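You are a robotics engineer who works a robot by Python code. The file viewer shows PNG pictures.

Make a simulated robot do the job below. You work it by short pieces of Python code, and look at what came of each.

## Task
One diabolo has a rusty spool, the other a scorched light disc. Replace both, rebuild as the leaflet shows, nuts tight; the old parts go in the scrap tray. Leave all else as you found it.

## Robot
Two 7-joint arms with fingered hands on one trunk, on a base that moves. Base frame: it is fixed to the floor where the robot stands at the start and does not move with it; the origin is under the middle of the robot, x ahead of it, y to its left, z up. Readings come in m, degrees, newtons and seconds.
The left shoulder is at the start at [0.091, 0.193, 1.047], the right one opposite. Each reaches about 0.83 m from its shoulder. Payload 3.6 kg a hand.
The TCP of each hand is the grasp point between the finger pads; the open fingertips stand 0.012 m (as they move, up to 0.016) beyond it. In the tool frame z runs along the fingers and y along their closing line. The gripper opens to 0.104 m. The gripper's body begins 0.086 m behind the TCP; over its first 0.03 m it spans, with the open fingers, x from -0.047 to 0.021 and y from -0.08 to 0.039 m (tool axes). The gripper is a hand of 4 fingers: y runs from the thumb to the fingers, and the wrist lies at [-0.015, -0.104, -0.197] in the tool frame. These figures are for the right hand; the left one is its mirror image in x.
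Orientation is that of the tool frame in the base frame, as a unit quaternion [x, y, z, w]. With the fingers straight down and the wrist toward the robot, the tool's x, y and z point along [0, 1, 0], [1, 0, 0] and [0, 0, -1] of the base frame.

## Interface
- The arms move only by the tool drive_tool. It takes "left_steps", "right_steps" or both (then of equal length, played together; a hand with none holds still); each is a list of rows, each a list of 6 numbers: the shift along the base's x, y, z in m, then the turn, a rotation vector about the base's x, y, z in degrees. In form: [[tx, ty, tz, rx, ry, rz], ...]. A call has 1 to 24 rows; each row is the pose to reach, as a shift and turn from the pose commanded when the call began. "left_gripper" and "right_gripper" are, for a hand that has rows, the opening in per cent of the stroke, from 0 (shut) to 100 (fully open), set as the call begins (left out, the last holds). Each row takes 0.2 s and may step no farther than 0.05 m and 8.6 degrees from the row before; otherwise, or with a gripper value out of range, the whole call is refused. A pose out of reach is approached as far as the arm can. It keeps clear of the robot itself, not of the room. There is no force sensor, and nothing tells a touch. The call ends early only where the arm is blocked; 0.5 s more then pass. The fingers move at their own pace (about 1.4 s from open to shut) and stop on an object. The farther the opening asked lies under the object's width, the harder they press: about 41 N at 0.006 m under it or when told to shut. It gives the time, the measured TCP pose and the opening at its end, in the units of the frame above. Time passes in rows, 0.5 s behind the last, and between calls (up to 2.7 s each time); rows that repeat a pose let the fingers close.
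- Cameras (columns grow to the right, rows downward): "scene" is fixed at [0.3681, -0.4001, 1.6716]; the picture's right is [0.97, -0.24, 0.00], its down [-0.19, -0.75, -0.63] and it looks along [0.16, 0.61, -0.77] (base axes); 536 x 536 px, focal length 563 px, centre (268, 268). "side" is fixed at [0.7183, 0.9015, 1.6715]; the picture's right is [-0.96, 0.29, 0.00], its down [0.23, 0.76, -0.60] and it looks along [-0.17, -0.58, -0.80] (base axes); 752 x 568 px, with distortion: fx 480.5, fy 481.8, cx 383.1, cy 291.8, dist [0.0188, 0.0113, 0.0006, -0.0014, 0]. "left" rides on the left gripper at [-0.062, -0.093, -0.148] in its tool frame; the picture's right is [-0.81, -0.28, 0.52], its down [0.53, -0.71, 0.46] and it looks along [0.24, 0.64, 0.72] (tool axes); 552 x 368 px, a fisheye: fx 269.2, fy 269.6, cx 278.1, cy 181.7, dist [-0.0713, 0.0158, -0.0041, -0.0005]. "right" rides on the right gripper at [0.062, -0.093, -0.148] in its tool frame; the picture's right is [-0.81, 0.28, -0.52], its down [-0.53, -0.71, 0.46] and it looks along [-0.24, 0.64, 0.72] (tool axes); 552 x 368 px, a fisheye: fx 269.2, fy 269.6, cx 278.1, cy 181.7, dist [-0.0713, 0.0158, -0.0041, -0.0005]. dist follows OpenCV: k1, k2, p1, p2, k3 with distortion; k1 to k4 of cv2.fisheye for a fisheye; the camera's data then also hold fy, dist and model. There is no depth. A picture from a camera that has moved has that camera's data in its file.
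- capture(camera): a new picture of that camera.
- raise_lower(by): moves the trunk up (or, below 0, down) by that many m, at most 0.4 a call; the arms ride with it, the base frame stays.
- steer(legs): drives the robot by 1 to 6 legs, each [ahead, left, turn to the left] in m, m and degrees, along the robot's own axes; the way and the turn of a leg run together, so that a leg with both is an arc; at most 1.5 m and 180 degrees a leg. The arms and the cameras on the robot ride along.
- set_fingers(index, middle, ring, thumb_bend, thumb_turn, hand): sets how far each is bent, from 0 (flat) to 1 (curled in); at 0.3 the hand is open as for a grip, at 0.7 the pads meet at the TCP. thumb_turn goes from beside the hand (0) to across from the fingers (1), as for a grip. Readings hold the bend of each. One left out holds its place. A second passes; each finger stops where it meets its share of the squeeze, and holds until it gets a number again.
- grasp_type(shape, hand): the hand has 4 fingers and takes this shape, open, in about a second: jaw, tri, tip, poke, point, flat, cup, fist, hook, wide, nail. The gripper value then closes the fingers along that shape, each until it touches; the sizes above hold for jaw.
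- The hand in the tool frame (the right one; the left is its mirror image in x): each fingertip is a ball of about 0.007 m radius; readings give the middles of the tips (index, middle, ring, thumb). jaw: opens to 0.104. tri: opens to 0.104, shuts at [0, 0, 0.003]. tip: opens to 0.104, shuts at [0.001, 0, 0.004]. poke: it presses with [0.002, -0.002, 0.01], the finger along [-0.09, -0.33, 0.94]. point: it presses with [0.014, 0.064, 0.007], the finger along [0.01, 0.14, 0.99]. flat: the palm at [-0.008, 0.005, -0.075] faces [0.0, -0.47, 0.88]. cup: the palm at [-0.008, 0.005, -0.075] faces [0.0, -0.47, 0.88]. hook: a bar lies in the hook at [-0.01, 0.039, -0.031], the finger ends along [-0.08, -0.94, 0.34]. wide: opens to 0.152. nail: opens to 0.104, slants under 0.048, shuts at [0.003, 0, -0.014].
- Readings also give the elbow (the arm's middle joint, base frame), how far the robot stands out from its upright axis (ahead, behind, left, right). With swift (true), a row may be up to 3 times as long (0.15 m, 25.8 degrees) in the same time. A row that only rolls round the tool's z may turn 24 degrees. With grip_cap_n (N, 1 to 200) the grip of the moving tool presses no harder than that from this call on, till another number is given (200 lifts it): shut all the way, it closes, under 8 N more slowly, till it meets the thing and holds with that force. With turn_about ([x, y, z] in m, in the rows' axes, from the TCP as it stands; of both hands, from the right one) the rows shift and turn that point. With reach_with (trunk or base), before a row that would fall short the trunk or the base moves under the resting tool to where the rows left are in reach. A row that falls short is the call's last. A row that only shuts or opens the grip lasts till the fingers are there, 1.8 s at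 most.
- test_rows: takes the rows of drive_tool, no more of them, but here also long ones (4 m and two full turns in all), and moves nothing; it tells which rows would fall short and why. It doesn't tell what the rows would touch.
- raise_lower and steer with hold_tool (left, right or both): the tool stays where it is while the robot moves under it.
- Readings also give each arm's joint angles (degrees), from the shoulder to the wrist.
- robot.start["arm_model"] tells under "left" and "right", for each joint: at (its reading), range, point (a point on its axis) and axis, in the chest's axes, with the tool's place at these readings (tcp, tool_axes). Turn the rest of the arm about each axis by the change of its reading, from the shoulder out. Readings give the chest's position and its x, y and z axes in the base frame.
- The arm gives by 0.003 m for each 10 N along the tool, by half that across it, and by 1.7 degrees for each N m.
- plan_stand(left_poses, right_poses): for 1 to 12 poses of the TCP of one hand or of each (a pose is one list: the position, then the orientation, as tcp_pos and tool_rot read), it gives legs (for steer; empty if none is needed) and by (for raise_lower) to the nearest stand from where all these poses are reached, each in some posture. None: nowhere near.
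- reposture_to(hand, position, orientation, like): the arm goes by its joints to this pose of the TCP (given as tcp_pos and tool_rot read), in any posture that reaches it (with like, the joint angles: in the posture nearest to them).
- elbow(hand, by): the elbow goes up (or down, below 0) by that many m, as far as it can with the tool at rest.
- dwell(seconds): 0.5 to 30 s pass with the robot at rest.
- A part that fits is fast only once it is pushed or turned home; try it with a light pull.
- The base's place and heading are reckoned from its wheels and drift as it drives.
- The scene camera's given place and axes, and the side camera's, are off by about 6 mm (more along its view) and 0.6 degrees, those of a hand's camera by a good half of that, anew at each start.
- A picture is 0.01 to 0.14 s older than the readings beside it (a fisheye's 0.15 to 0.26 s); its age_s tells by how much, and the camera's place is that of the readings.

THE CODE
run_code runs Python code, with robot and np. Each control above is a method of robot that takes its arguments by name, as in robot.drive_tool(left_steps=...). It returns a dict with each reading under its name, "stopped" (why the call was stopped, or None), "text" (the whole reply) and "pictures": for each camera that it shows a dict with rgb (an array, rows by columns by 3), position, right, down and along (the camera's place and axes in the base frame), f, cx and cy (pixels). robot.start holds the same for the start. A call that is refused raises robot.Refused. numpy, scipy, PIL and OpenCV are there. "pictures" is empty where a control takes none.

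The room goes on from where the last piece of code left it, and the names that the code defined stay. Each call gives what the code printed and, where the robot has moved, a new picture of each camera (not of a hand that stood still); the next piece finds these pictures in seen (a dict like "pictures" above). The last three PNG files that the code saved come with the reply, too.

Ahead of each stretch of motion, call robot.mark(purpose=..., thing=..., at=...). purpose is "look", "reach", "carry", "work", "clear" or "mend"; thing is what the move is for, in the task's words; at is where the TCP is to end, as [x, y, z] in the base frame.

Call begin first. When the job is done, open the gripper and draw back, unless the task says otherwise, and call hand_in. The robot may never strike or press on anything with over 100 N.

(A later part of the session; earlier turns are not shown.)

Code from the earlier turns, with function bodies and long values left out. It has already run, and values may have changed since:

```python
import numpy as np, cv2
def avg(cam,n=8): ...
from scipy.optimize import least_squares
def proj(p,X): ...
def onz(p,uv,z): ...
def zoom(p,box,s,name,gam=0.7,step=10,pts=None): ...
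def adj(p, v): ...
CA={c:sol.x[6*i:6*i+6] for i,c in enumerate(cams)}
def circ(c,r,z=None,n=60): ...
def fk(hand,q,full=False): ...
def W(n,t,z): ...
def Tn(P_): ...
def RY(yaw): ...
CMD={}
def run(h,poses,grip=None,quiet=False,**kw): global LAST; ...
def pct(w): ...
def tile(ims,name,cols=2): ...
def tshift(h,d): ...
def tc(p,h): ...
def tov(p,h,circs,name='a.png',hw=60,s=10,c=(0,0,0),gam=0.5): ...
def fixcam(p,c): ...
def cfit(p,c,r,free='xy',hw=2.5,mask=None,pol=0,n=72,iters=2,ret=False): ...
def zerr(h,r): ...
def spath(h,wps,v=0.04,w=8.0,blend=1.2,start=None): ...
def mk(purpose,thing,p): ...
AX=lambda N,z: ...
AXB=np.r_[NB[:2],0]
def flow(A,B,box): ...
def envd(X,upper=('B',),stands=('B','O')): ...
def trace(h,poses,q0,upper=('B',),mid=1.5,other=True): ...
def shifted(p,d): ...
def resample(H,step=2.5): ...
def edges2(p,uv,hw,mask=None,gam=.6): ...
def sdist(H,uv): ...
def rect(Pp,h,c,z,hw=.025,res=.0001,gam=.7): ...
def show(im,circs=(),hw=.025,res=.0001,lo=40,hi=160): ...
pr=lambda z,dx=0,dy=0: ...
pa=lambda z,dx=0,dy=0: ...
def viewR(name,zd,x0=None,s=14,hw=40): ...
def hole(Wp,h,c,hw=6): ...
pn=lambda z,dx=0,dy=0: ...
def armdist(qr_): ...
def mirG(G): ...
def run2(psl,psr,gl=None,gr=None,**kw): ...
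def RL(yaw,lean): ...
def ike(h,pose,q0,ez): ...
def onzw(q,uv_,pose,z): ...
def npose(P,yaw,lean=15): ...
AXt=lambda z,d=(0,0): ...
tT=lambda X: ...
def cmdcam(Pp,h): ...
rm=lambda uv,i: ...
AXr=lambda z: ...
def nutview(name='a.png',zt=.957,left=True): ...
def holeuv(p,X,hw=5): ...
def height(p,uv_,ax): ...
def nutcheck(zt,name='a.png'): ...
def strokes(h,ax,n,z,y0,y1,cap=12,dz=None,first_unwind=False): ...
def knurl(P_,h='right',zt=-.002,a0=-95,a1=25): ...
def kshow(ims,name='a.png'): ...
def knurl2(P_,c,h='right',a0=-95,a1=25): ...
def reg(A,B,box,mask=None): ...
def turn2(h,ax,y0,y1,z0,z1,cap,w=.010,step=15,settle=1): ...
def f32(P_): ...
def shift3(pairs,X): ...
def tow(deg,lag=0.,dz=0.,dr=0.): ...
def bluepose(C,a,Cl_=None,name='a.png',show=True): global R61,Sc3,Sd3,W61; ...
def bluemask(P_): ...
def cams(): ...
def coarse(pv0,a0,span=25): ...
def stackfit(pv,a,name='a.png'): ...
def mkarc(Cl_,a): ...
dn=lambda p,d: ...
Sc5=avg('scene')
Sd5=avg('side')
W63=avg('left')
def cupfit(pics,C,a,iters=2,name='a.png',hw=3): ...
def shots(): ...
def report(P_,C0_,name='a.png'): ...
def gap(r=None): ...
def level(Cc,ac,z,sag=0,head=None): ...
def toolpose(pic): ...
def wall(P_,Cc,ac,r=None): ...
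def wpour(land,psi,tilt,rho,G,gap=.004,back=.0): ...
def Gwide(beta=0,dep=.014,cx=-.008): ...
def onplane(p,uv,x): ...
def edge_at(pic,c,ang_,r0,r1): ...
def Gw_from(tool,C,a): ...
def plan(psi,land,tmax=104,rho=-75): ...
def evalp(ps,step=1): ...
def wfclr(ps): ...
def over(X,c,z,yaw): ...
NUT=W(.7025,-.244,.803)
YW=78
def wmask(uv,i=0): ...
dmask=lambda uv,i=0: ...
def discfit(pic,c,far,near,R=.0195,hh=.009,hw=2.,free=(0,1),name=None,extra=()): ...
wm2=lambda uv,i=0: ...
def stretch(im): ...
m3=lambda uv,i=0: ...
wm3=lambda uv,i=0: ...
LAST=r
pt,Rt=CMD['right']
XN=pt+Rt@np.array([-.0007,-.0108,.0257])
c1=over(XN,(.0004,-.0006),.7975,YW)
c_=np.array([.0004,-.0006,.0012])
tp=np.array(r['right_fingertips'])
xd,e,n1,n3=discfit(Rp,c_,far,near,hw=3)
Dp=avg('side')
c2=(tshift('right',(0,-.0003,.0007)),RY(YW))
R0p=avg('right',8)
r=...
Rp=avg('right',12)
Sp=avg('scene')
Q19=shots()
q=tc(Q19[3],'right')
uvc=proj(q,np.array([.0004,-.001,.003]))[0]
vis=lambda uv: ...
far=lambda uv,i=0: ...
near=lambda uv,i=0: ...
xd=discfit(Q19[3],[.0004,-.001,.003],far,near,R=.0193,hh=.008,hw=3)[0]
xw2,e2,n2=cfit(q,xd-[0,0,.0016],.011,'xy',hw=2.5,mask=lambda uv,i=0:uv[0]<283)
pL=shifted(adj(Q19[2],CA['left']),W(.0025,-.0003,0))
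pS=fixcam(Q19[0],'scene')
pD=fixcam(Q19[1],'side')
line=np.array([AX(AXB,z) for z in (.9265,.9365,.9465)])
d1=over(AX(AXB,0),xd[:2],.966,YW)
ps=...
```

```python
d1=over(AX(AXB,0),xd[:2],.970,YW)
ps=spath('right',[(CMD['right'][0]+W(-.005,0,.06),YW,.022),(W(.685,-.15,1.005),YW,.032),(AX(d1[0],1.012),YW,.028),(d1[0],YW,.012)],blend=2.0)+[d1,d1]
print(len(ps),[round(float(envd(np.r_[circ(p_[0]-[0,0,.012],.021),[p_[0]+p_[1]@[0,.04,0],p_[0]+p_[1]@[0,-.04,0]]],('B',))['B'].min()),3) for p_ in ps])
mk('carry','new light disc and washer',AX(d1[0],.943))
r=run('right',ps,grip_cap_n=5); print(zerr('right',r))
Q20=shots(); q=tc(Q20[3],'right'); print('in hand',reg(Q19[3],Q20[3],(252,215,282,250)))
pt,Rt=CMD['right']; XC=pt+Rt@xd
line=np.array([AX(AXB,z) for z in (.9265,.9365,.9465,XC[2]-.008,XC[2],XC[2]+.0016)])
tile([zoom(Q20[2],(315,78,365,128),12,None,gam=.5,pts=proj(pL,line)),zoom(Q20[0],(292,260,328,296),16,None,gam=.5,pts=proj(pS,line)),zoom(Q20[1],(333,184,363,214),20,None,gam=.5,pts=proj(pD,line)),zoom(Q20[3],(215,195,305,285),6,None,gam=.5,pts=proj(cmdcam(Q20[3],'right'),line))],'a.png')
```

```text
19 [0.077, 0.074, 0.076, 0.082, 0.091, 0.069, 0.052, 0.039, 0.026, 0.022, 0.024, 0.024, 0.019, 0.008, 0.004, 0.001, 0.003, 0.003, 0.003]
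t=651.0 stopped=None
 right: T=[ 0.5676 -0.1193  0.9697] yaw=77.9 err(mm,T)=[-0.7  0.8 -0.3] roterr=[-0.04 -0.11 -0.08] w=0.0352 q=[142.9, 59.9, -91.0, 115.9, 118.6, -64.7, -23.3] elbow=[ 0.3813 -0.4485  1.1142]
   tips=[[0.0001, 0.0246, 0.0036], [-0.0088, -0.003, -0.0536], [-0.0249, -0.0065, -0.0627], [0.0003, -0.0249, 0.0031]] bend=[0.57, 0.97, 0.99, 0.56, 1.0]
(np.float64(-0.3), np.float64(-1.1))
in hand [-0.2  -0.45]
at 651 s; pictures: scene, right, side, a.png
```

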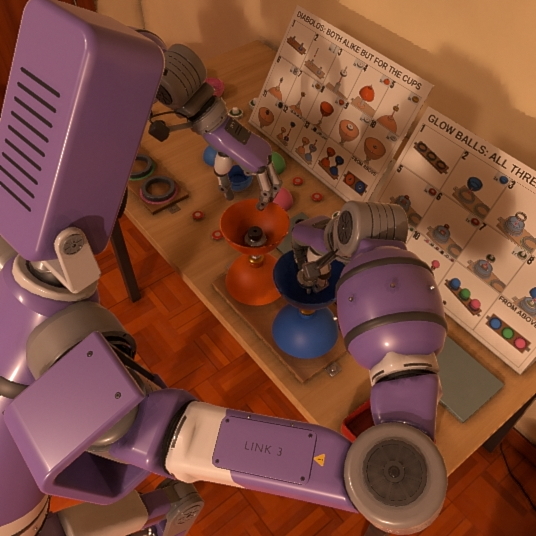

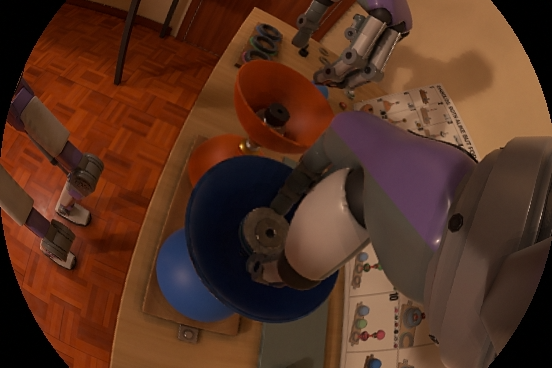

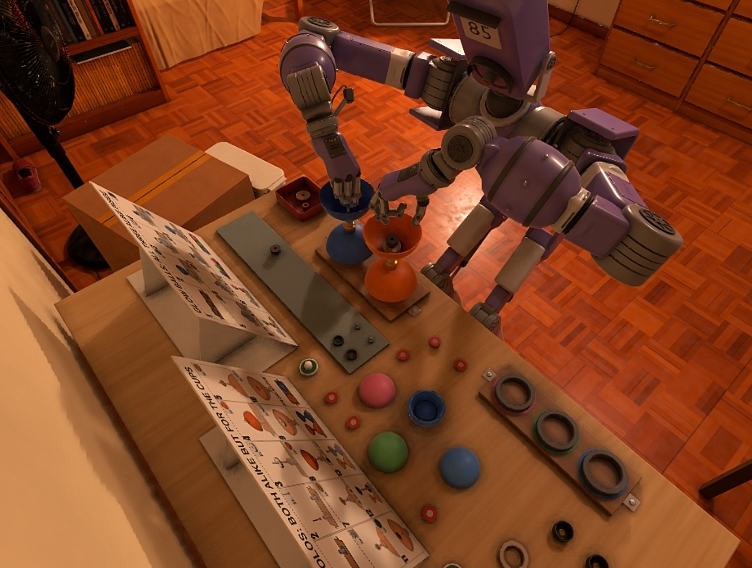

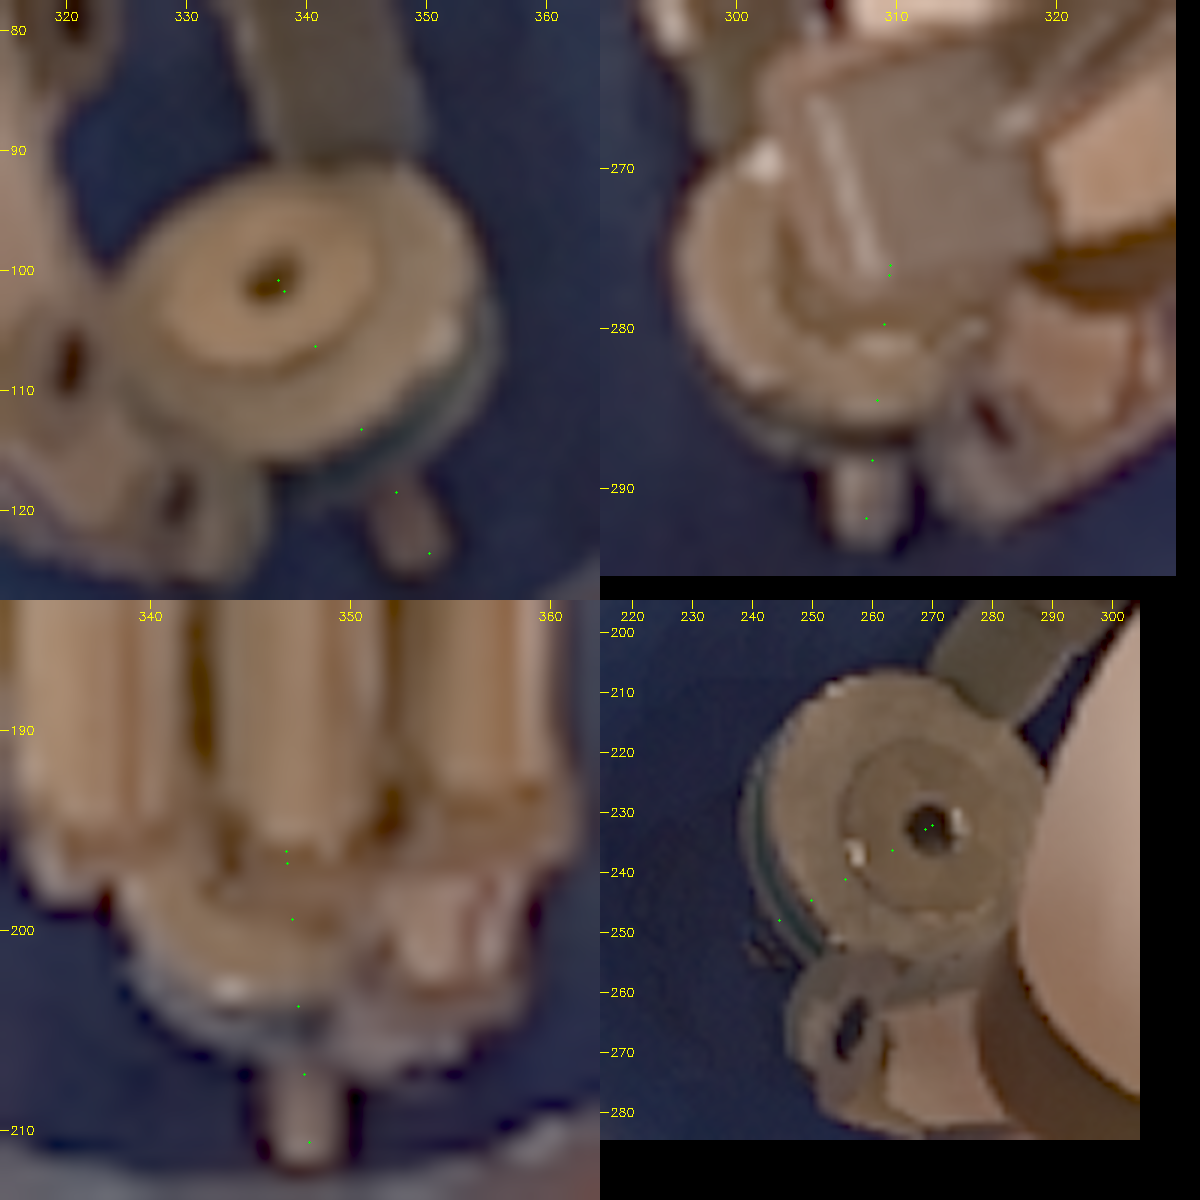

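```python
def discsil(p,X,R=.0193,hh=.008):
    P_=np.r_[proj(p,circ(X,R,n=90)),proj(p,circ(X-[0,0,hh],R,n=90))]; H=cv2.convexHull(P_.astype(np.float32))[:,0].astype(float); return H
def disc3(views,X,iters=3):
    for it in range(iters):
        D=[(p,edges2(p,resample(discsil(p,X)),2.5 if it==0 else 1.5,m),off) for p,m,off in views]
        def f(x):
            out=[]
            for p,uv,off in D: out+=list(sdist(discsil(p,X+x[:3],.0193+x[3])+off,uv))
            return np.r_[out,x[3]*1500]
        s=least_squares(f,np.zeros(4),jac=lambda x:np.array([(f(x+np.eye(4)[k]*1e-4)-f(x))/1e-4 for k in range(4)]).T,loss='cauchy',f_scale=.3,x_scale=[.001]*4,max_nfev=15); X=X+s.x[:3]
    return X,round(s.x[3],4),round(float(np.median(np.abs(s.fun))),2),[len(d[1]) for d in D],D
pL2=dict(pL,rgb=Q20[2]['rgb'],f32=Q20[2]['f32']); pS2=dict(pS,rgb=Q20[0]['rgb'],f32=Q20[0]['f32']); pD2=dict(pD,rgb=Q20[1]['rgb'],f32=Q20[1]['f32'])
mL=lambda uv:(uv[0]>351 and uv[1]<114) or (325<uv[0]<335 and uv[1]<99) or (339<uv[0]<345 and uv[1]>115)
mS=lambda uv:uv[0]<304.5 and uv[1]>271.5
mD=lambda uv:uv[0]<345 and uv[1]>199
V=[(pL2,mL,np.array([-1.15,-.2])),(pS2,mS,np.array([-.1,0])),(pD2,mD,np.array([0,0.]))]
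X,dr,e,nn,D=disc3(V,XC.copy()); print(Tn(X),Tn(X-XC)*1000,dr,e,nn)
tile([zoom(p,bx,s_,None,gam=.5,pts=np.r_[resample(discsil(p,X))+off]) for (p,m,off),bx,s_ in zip(V,[(315,82,365,128),(292,262,322,296),(334,190,358,212)],[8,13,17])],'a.png',cols=3)
uvh=holeuv(pL2,XC+[0,0,.001],4); print(uvh,Tn(onz(pL2,uvh+[1.15,.2],X[2]+.001)))
```

```text
[ 0.5665 -0.1191  0.966 ] [-0.4459  1.8599 -0.976 ] 0.0002 0.14 [16, 7, 5]
[337.2429 100.9341] [ 0.5668 -0.1219  0.967 ]
at 651 s; pictures: a.png
```

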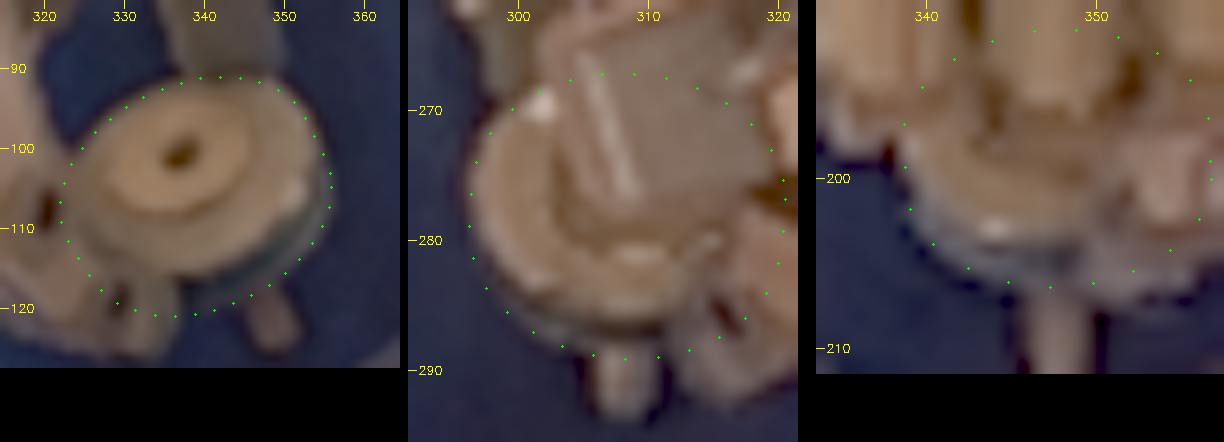

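```python
Lp=avg('left',16); Rp=avg('right',16)
pL2=dict(pL,rgb=Lp['rgb'],f32=Lp['f32']); qR=cmdcam(Rp,'right')
def rectw(p,X,hw=.025,res=.0001):
    g=np.arange(-hw,hw,res); xx,yy=np.meshgrid(g,g); P_=X+np.outer(-xx.ravel(),Rt[:,0])+np.outer(-yy.ravel(),Rt[:,1])
    uv=proj(p,P_).reshape(*xx.shape,2).astype(np.float32); return cv2.remap(p['f32'].astype(np.float32),uv[...,0],uv[...,1],cv2.INTER_CUBIC)
mfarL=lambda uv,i=0:(325<uv[0]<335 and uv[1]<100) or (uv[0]>349 and uv[1]<103)
cL=cfit(pL2,X-W(-.0012,0,0),.0192,'xy',hw=2,pol=-1,mask=mfarL); print('L disc',Tn(cL[0][:3]),cL[1:])
for h_ in (.001,.0016,.0025):
    wL=cfit(pL2,cL[0][:3]+[0,0,h_]+W(0,-.002,0),.011,'xy',hw=2.5,pol=-1); wLr=cfit(pL2,wL[0][:3],.011,'xyr',hw=1.5,pol=-1)
    print(h_,'L washer-disc (tool xy)',np.round((Rt.T@(wL[0][:3]-cL[0][:3]))[:2]*1000,2),wL[1:],round(wLr[0][3],4))
mfarR=lambda uv,i=0:(250<uv[0]<270 and uv[1]<214) or (284<uv[0]<289 and uv[1]<224)
cR=cfit(qR,XC,.0192,'xy',hw=2,pol=-1,mask=mfarR); print('R disc',Tn(cR[0][:3]),cR[1:])
ims=[]
for p,c in ((pL2,cL[0][:3]),(qR,XC)):
    im=rectw(p,c); lo,hi=stretch(im); ims.append(cv2.resize(show(im,(.0192,.011,.003),lo=lo*.8,hi=hi*1.2),None,fx=1.25,fy=1.25))
tile(ims,'a.png')
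```

```text
L disc [ 0.5678 -0.1206  0.966 ] (0.101, 21)
0.001 L washer-disc (tool xy) [-1.4  -2.57] (0.263, 53) 0.0104
0.0016 L washer-disc (tool xy) [-0.94 -2.08] (0.275, 52) 0.0104
0.0025 L washer-disc (tool xy) [-0.25 -1.34] (0.281, 51) 0.0103
R disc [ 0.5668 -0.1206  0.967 ] (0.155, 15)
at 651 s; pictures: a.png
```

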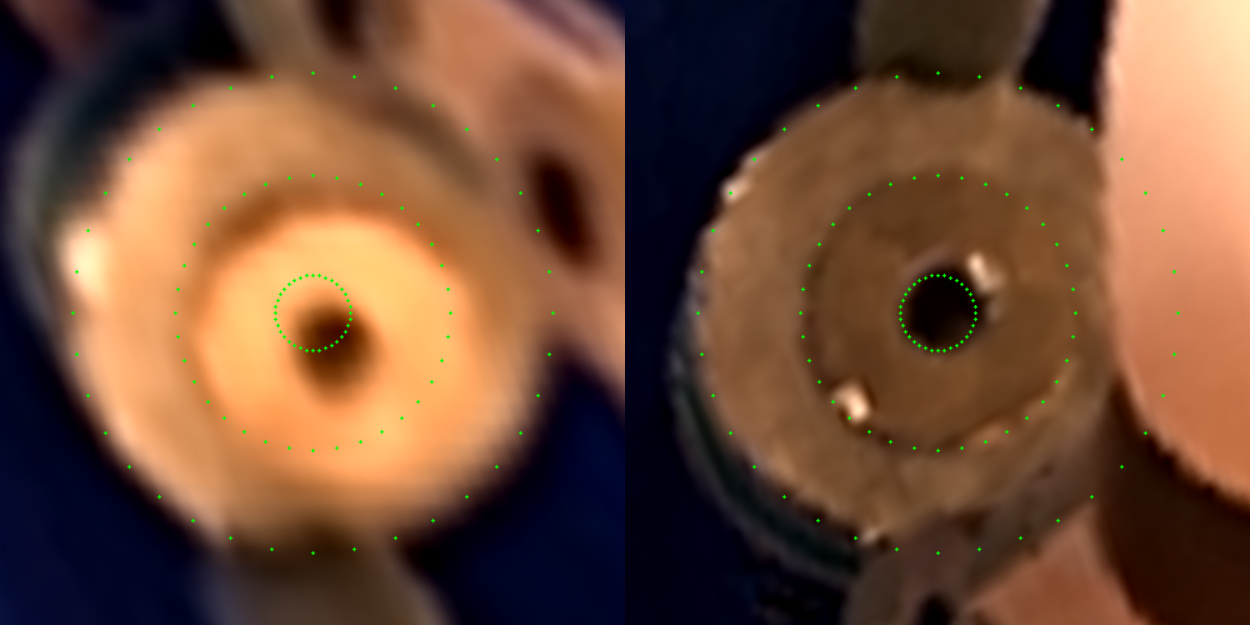

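```python
def lin_edge(pic,row0,row1,x0,x1,rising=True):
    im=(pic['f32'][row0:row1+1,:,0]/255.)**2.2; s=im.mean(0); a=s[x0-1:x0+1].mean(); b=s[x1:x1+2].mean(); w=(s[x0:x1+1]-a)/(b-a)
    return x1+.5-w.sum()
S19=Q19[0]; S20=avg('scene',16)
print(np.round(S19['f32'][287,302:315,0]),'\n',np.round(S20['f32'][277,291:303,0]))
g=(S19['f32'][286:290,302:315,0]/255.).mean(0)**2.2; g=g-g[[0,1,-1,-2]].mean(); print('axle centre',(g*np.arange(302,315)).sum()/g.sum(),'width',g.sum()/g.max(),proj(pS,AX(AXB,.9375)))
e=lin_edge(S20,276,278,293,299); print('disc left edge',e,'nominal',proj(pS,circ(AX(AXB,.966),.0193,n=180))[:,0].min())
p,R=fk('right',LAST['right_joint angles']); pf=np.array(LAST['chest position'])+np.array(LAST['chest axes']).T@p; print('fk',Tn(pf-CMD['right'][0])*1000, Tn(pS['right']))
```

```text
[ 19.  17.  15.  12.  41. 101. 112. 102.  90.  37.  13.  12.  16.] 
 [ 8.  7.  8.  8.  9. 23. 65. 87. 85. 81. 80. 70.]
axle centre 308.29423932319924 width 3.3046458 [[308.5482 287.8965]]
disc left edge 296.64755 nominal 297.45863673432564
fk [-1.6301  0.3852 -1.1208] [ 0.7806 -0.625   0.0005]
at 651 s; pictures: none, as the robot has not moved
```

```python
e0=CMD['right'][0]+W(.0005,-.0006,0); Rr_=RY(YW)
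zs=(.966,.962,.959,.957,.955,.953,.9515,.9515)
r=run('right',[(AX(e0,z),Rr_) for z in zs],grip_cap_n=5); print(zerr('right',r))
Q21=shots(); print('in hand',reg(Rp,Q21[3],(252,215,282,250)),'spool',flow(Q19[2],Q21[2],(350,138,372,155)),flow(Q19[0],Q21[0],(298,307,316,317)))
tile([zoom(Q21[2],(315,82,371,138),10,None,gam=.5),zoom(Q21[3],(225,195,305,275),7,None,gam=.5)],'a.png')
```

```text
t=653.1 stopped=None
 right: T=[ 0.5683 -0.1203  0.9524] yaw=77.9 err(mm,T)=[-0.5  0.4  0.9] roterr=[ 0.11 -0.04 -0.08] w=0.0332 q=[142.8, 60.4, -93.8, 117.0, 117.6, -62.1, -24.1] elbow=[ 0.3794 -0.447   1.111 ]
   tips=[[0.0001, 0.0246, 0.0036], [-0.0088, -0.003, -0.0536], [-0.0249, -0.0065, -0.0627], [-0.0003, -0.0262, 0.003]] bend=[0.57, 0.97, 0.99, 0.58, 1.0]
(np.float64(0.9), np.float64(0.7))
in hand [-0.21  0.12] spool [0.72 0.99] [ 0.05 -0.13]
at 653 s; pictures: scene, right, side, a.png
```

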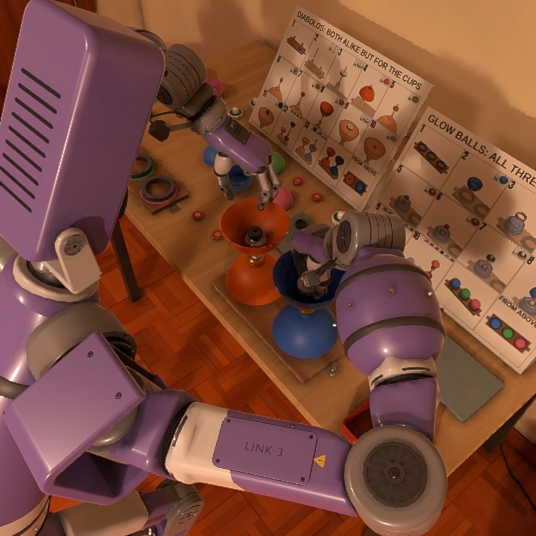

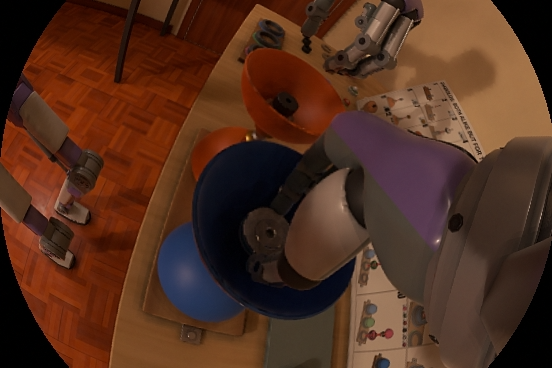

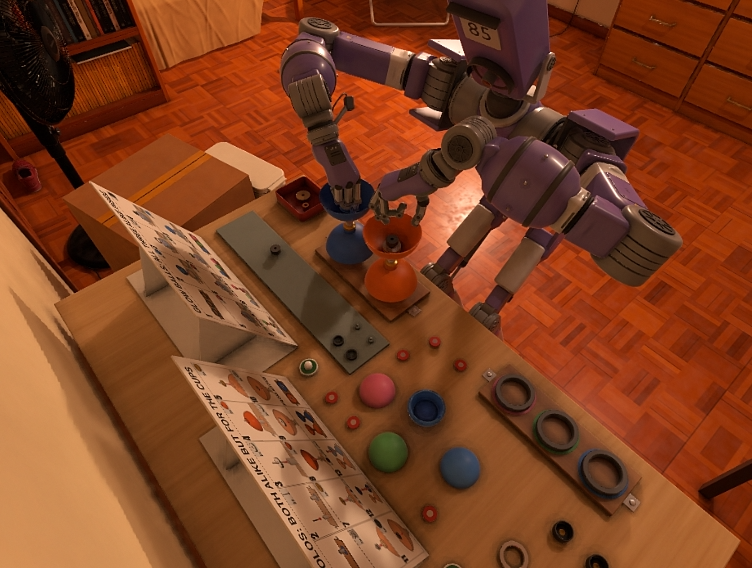

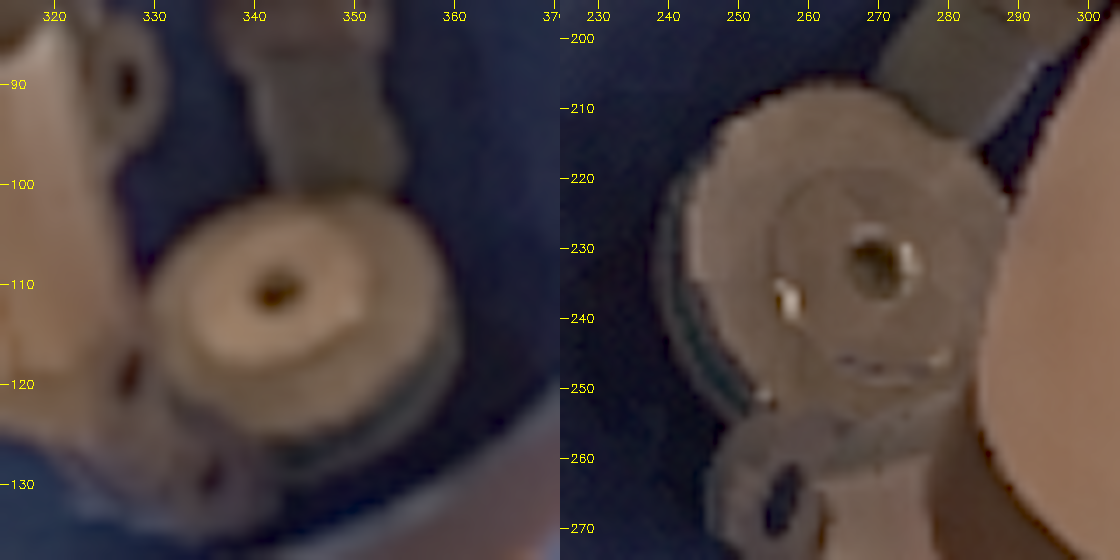

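```python
zs=(.950,.949,.948,.947,.946,.945,.9435,.942,.942)
r=run('right',[(AX(e0,z),Rr_) for z in zs],grip_cap_n=5); print(zerr('right',r))
Q22=shots(); print('in hand',reg(Rp,Q22[3],(245,208,262,250)),'spool',flow(Q19[2],Q22[2],(350,138,372,155)),flow(Q19[0],Q22[0],(298,307,316,317)))
tile([zoom(Q22[2],(315,82,371,138),10,None,gam=.5),zoom(Q22[3],(225,195,305,275),7,None,gam=.5)],'a.png')
```

```text
t=655.0 stopped=None
 right: T=[ 0.568  -0.122   0.9423] yaw=77.9 err(mm,T)=[-0.8 -1.3  0.3] roterr=[ 0.11 -0.04 -0.08] w=0.0342 q=[141.6, 60.7, -94.1, 117.3, 116.7, -61.3, -24.5] elbow=[ 0.3849 -0.4481  1.1075]
   tips=[[0.0001, 0.0246, 0.0036], [-0.0088, -0.003, -0.0536], [-0.0249, -0.0065, -0.0627], [0.0007, -0.0244, 0.0024]] bend=[0.57, 0.97, 0.99, 0.57, 1.0]
(np.float64(0.3), np.float64(1.0))
in hand [0.21 1.33] spool [0.29 0.75] [0.14 0.02]
at 655 s; pictures: scene, right, side, a.png
```

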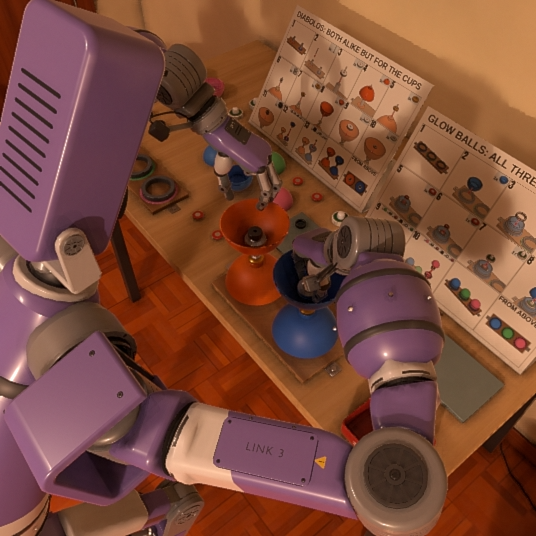

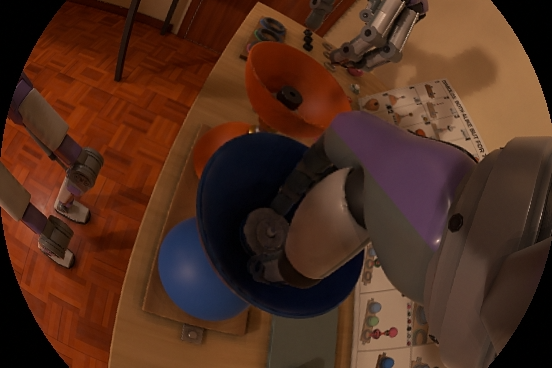

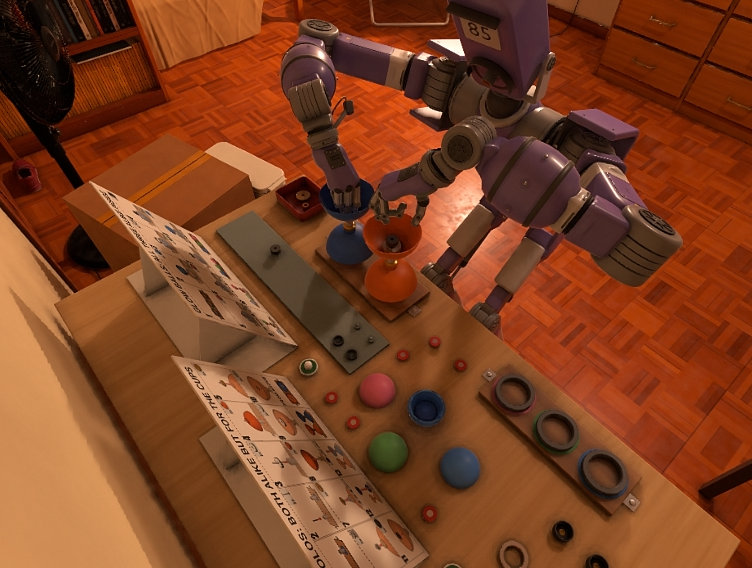

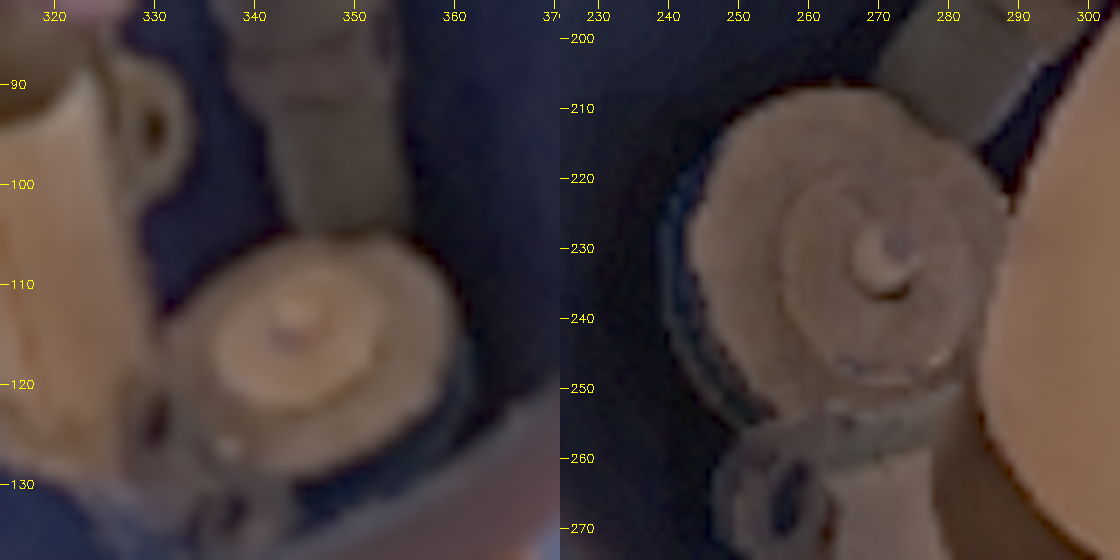

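```python
mk('clear','new light disc and washer',AX(e0,1.0))
r=run('right',[tuple(CMD['right'])],grip=pct(.041),grip_cap_n=5,quiet=True)
n1=over(NUT,(.0004,0),.818,YW)
ps=spath('right',[(AX(e0,.955),YW,.008),(AX(e0,1.008),YW,.02),(W(.675,-.215,1.0),YW,.035),(AX(n1[0],.87),YW,.035),(n1[0],YW,.02)],blend=1.4)+[n1,n1]
print(len(ps),trace('right',ps,LAST['right_joint angles'],upper=('O','B'))[1:4],[round(float(envd(np.array([p_[0]+p_[1]@[0,.028,.004],p_[0]+p_[1]@[0,-.028,.004],p_[0]+p_[1]@[0,.045,-.04]]),('B',))['B'].min()),3) for p_ in ps])
mk('reach','nut of the blue diabolo',AX(n1[0],.8015))
r=run('right',ps,grip_cap_n=5); print(zerr('right',r))
Q23=shots(); q=tc(Q23[3],'right'); pt,Rt=CMD['right']; c_=Rt.T@(NUT-pt); uvh=holeuv(q,c_,6); cn=onz(q,uvh,c_[2]); print(c_,uvh,cn)
print('disc seat',flow(Sc5,Q23[0],(296,279,320,300)),flow(Sd5,Q23[1],(338,200,360,215)),flow(W63,Q23[2],(330,105,366,135)))
tile([zoom(W63,(322,96,372,146),10,None,gam=.5),zoom(Q23[2],(322,96,372,146),10,None,gam=.5),zoom(Q23[3],(220,195,300,285),6,None,gam=.5,pts=proj(q,np.r_[circ(cn,.0128),np.array(r['right_fingertips'])[[0,3]]])),zoom(Q23[1],(332,192,364,224),16,None,gam=.5)],'a.png')
```

```text
19 (np.float64(0.0), 27, {'table': 0.033, 'B': -0.016, 'O': 0.04, 'leaf': 0.08, 'tray': 0.095, 'balls': 0.329, 'arm': 0.076}) [0.006, 0.007, 0.007, 0.007, 0.024, 0.029, 0.027, 0.035, 0.06, 0.077, 0.084, 0.092, 0.11, 0.119, 0.114, 0.111, 0.111, 0.111, 0.111]
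t=660.1 stopped=None
 right: T=[ 0.7041 -0.245   0.8184] yaw=77.9 err(mm,T)=[ 1.2 -0.9  0.4] roterr=[ 0.11 -0.04 -0.08] w=0.0403 q=[121.6, 53.2, -93.1, 73.9, 123.5, -66.1, -66.6] elbow=[ 0.4184 -0.4271  1.0479]
   tips=[[0.0007, 0.0266, 0.0034], [-0.0091, -0.0037, -0.0472], [-0.0248, -0.0068, -0.0563], [0.0, -0.0291, 0.0033]] bend=[0.54, 0.93, 0.95, 0.55, 1.0]
(np.float64(0.4), np.float64(0.9))
[0.0004 0.     0.015 ] [261.007  235.2501] [0.0016 0.001  0.015 ]
disc seat [-4.56  2.12] [ 0.11 -0.75] [ 0.23 -0.83]
at 660 s; pictures: scene, right, side, a.png
```

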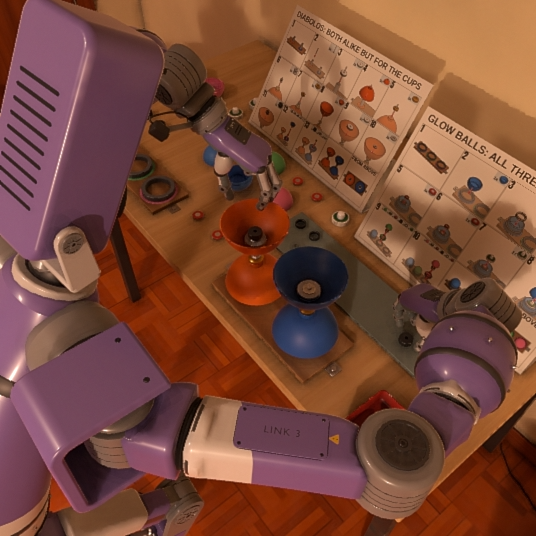

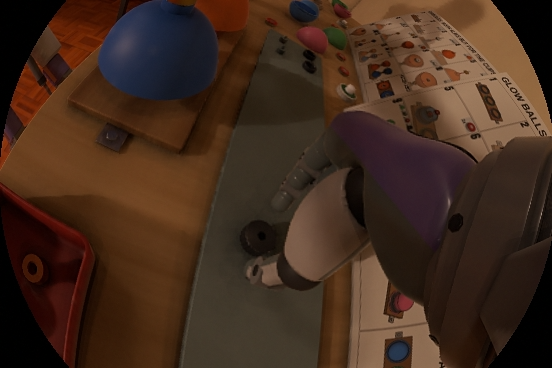

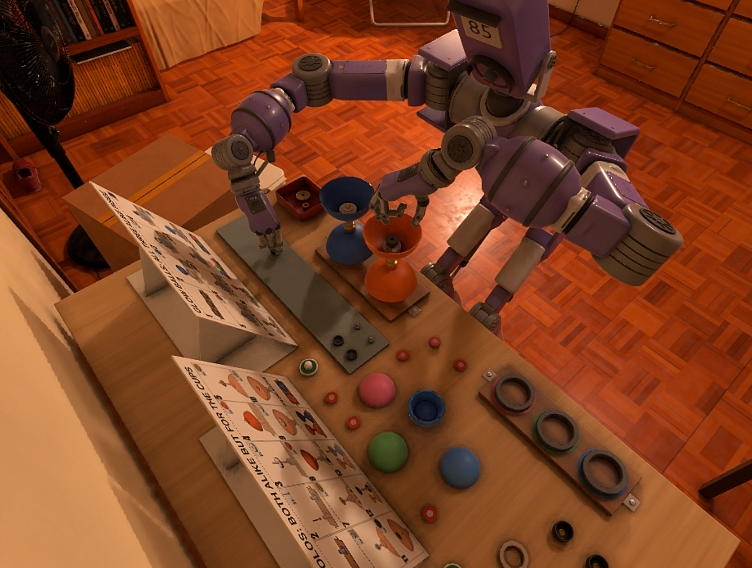

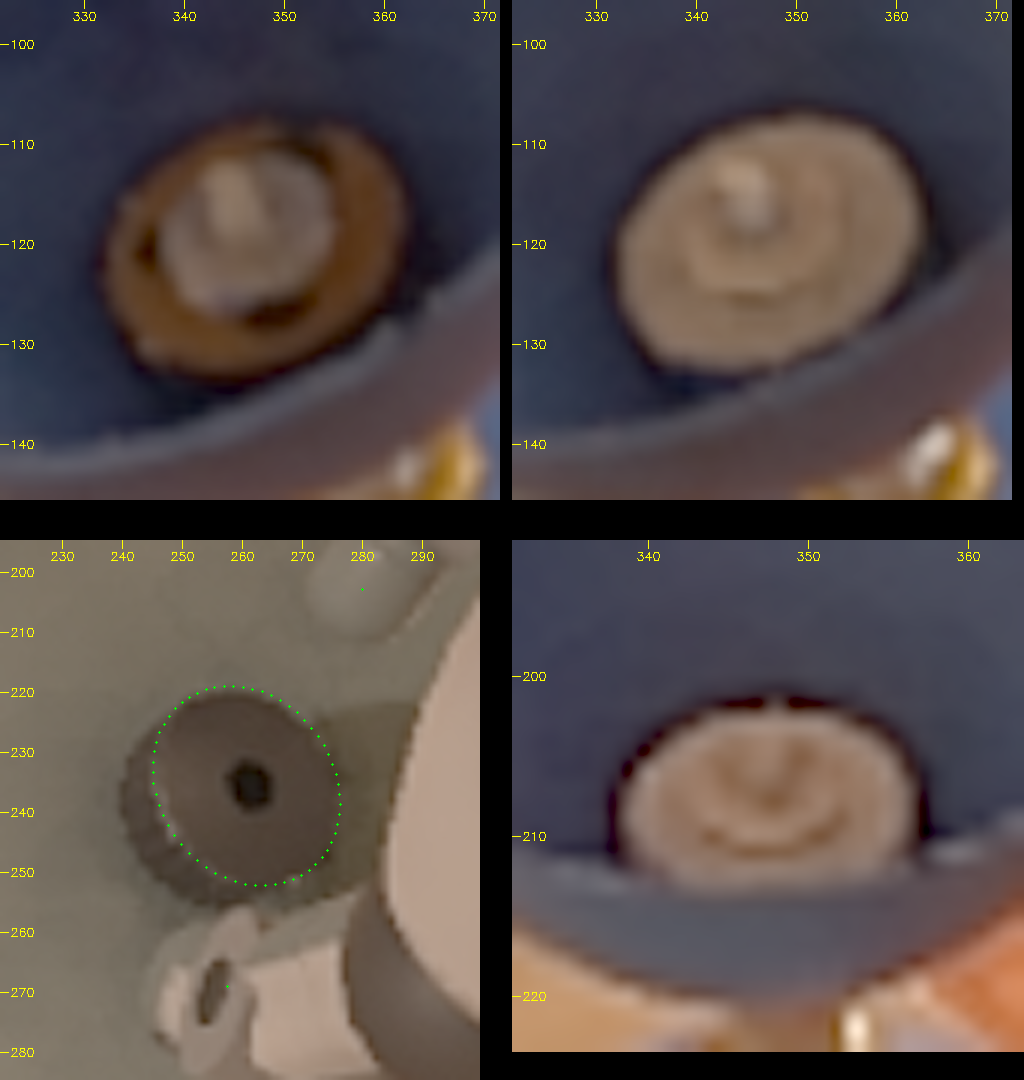

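```python
XNut=pt+Rt@np.array([.0016,.0007,.015]); n2=over(XNut,(.0004,-.0007),.8015,YW)
mk('reach','nut of the blue diabolo',n2[0])
r=run('right',[(n2[0]+[0,0,z],n2[1]) for z in (.012,.006,.002,0,0)],grip_cap_n=5,quiet=True); print(zerr('right',r))
r=run('right',[n2,n2],grip=pct(.014),grip_cap_n=5,quiet=True)
r=run('right',[n2,n2],grip_cap_n=5)
R0p=avg('right',6)
mk('carry','nut of the blue diabolo',n2[0]+[0,0,.02])
r=run('right',[(n2[0]+[0,0,z],n2[1]) for z in (.004,.011,.018,.02)],grip_cap_n=5)
Rp=avg('right',10); Sp=avg('scene'); q=tc(Rp,'right')
uvh=holeuv(q,np.array([.0004,-.0007,-.0015]),6); print(holeuv(tc(R0p,'right'),np.array([.0004,-.0007,-.0015]),6),uvh,onz(q,uvh,-.0015))
tile([zoom(R0p,(235,190,310,280),6,None,gam=.5),zoom(Rp,(235,190,310,280),6,None,gam=.5),zoom(Sp,(385,305,430,350),10,None,gam=.55)],'a.png')
```

```text
(np.float64(0.0), np.float64(0.5))
t=663.1 stopped=None
 right: T=[ 0.7033 -0.244   0.8016] yaw=77.9 err(mm,T)=[ 1.2 -1.5  0.1] roterr=[ 0.11 -0.04 -0.08] w=0.0227 q=[119.5, 53.0, -92.9, 74.0, 123.0, -64.4, -67.3] elbow=[ 0.4196 -0.4254  1.0398]
   tips=[[-0.0005, 0.0173, 0.004], [-0.0075, -0.0044, -0.0564], [-0.0252, -0.0056, -0.0633], [-0.0002, -0.0178, 0.0033]] bend=[0.61, 0.99, 1.0, 0.62, 1.0]
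t=664.4 stopped=None
 right: T=[ 0.7013 -0.2431  0.8227] yaw=77.9 err(mm,T)=[-0.8 -0.6  1.2] roterr=[ 0.11 -0.04 -0.08] w=0.0228 q=[121.3, 53.5, -92.0, 74.9, 122.6, -66.4, -65.4] elbow=[ 0.419  -0.4259  1.0441]
   tips=[[-0.0005, 0.0173, 0.004], [-0.0075, -0.0044, -0.0564], [-0.0256, -0.0054, -0.0629], [-0.0002, -0.0178, 0.0033]] bend=[0.61, 0.99, 1.0, 0.62, 1.0]
[273.8623 231.1937] [273.6948 229.8906] [ 0.0002  0.0002 -0.0015]
at 664 s; pictures: scene, right, side, a.png
```

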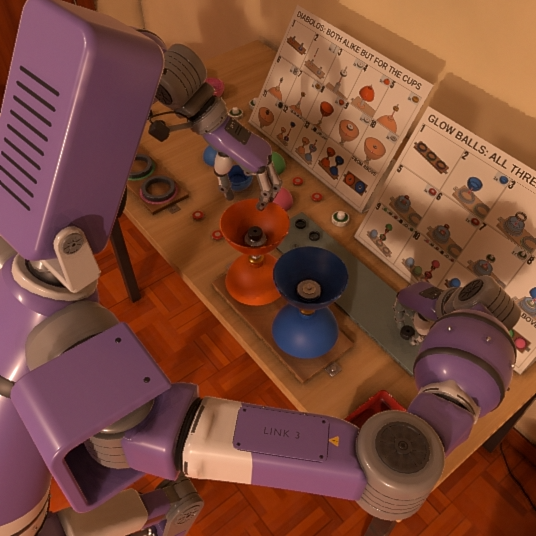

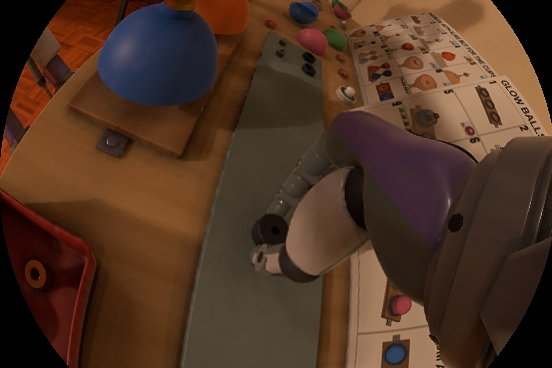

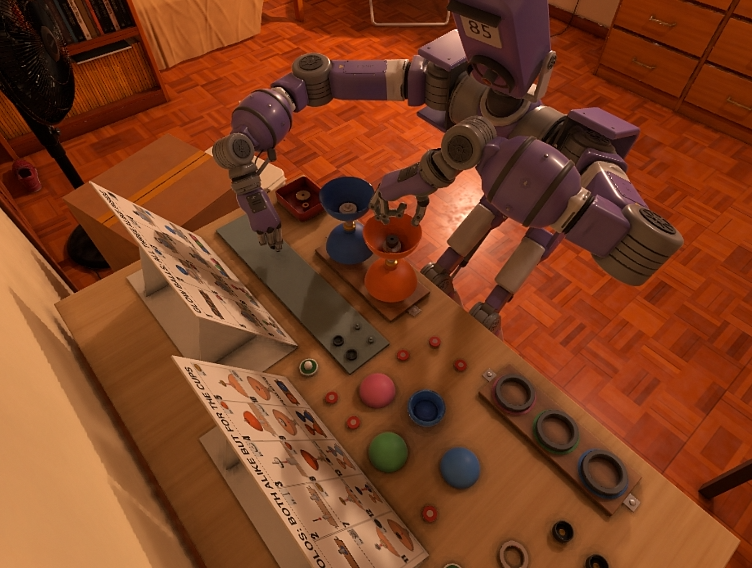

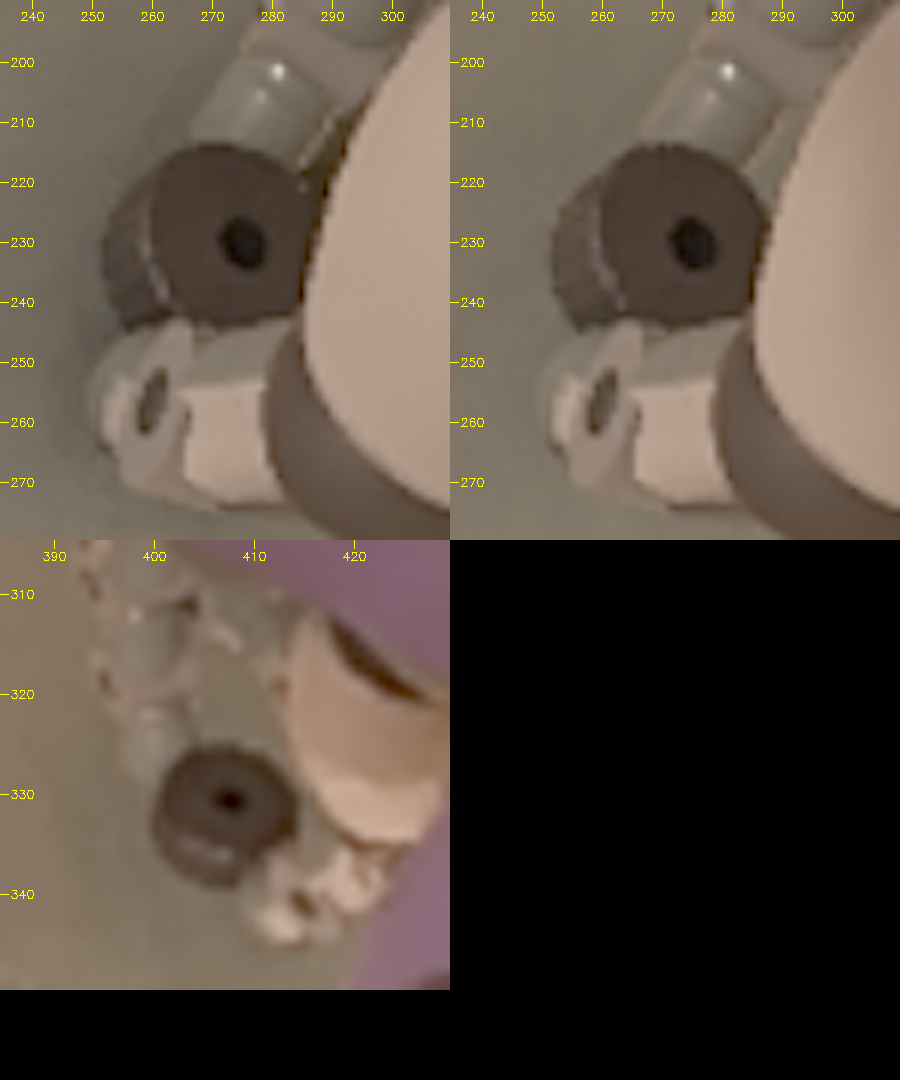

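```python
cN=onz(q,np.array([275.0,230.2]),-.0015); print(cN)
f1=over(AX(AXB,0)+W(.0005,-.0006,0),cN[:2],.970,YW)
ps=spath('right',[(CMD['right'][0]+W(-.005,.005,.06),YW,.025),(W(.675,-.20,1.01),YW,.035),(AX(f1[0],1.014),YW,.03),(f1[0],YW,.013)],blend=1.8)+[f1,f1]
print(len(ps),[round(float(envd(np.array([p_[0]-[0,0,.015],p_[0]+p_[1]@[0,.028,.004],p_[0]+p_[1]@[0,-.028,.004]]),('B',))['B'].min()),3) for p_ in ps])
mk('carry','nut of the blue diabolo',AX(f1[0],.955))
r=run('right',ps,grip_cap_n=5); print(zerr('right',r))
Q24=shots(); print('in hand',reg(Rp,Q24[3],(262,218,284,241)))
pt,Rt=CMD['right']; XT=pt+Rt@cN
line=np.array([AX(AXB,z) for z in (.9365,.9465,XT[2]-.016,XT[2])])
tile([zoom(Q24[2],(315,78,365,128),12,None,gam=.45,pts=proj(pL,line)+[-1.15,-.2]),zoom(Q24[0],(292,260,328,296),16,None,gam=.45,pts=proj(pS,line)+[-.25,0]),zoom(Q24[1],(333,184,363,214),20,None,gam=.45,pts=proj(pD,line)),zoom(Q24[3],(215,195,305,285),6,None,gam=.45,pts=proj(cmdcam(Q24[3],'right'),line))],'a.png')
```

```text
[-0.0007  0.0005 -0.0015]
18 [0.109, 0.11, 0.116, 0.117, 0.096, 0.077, 0.067, 0.053, 0.031, 0.023, 0.024, 0.02, 0.008, 0.005, 0.004, 0.0, 0.0, 0.0]
t=668.1 stopped=None
 right: T=[ 0.564  -0.1223  0.9706] yaw=77.9 err(mm,T)=[-2.6 -0.5  0.6] roterr=[ 0.11 -0.04 -0.08] w=0.0195 q=[143.8, 60.6, -92.1, 116.4, 119.1, -64.4, -23.7] elbow=[ 0.3772 -0.4508  1.1184]
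   tips=[[0.0008, 0.0182, 0.0045], [-0.0081, -0.0034, -0.057], [-0.0249, -0.0054, -0.0639], [-0.0001, -0.0177, 0.0025]] bend=[0.61, 0.99, 1.0, 0.63, 1.0]
(np.float64(0.6), np.float64(0.3))
in hand [-0.02 -0.67]
at 668 s; pictures: scene, right, side, a.png
```

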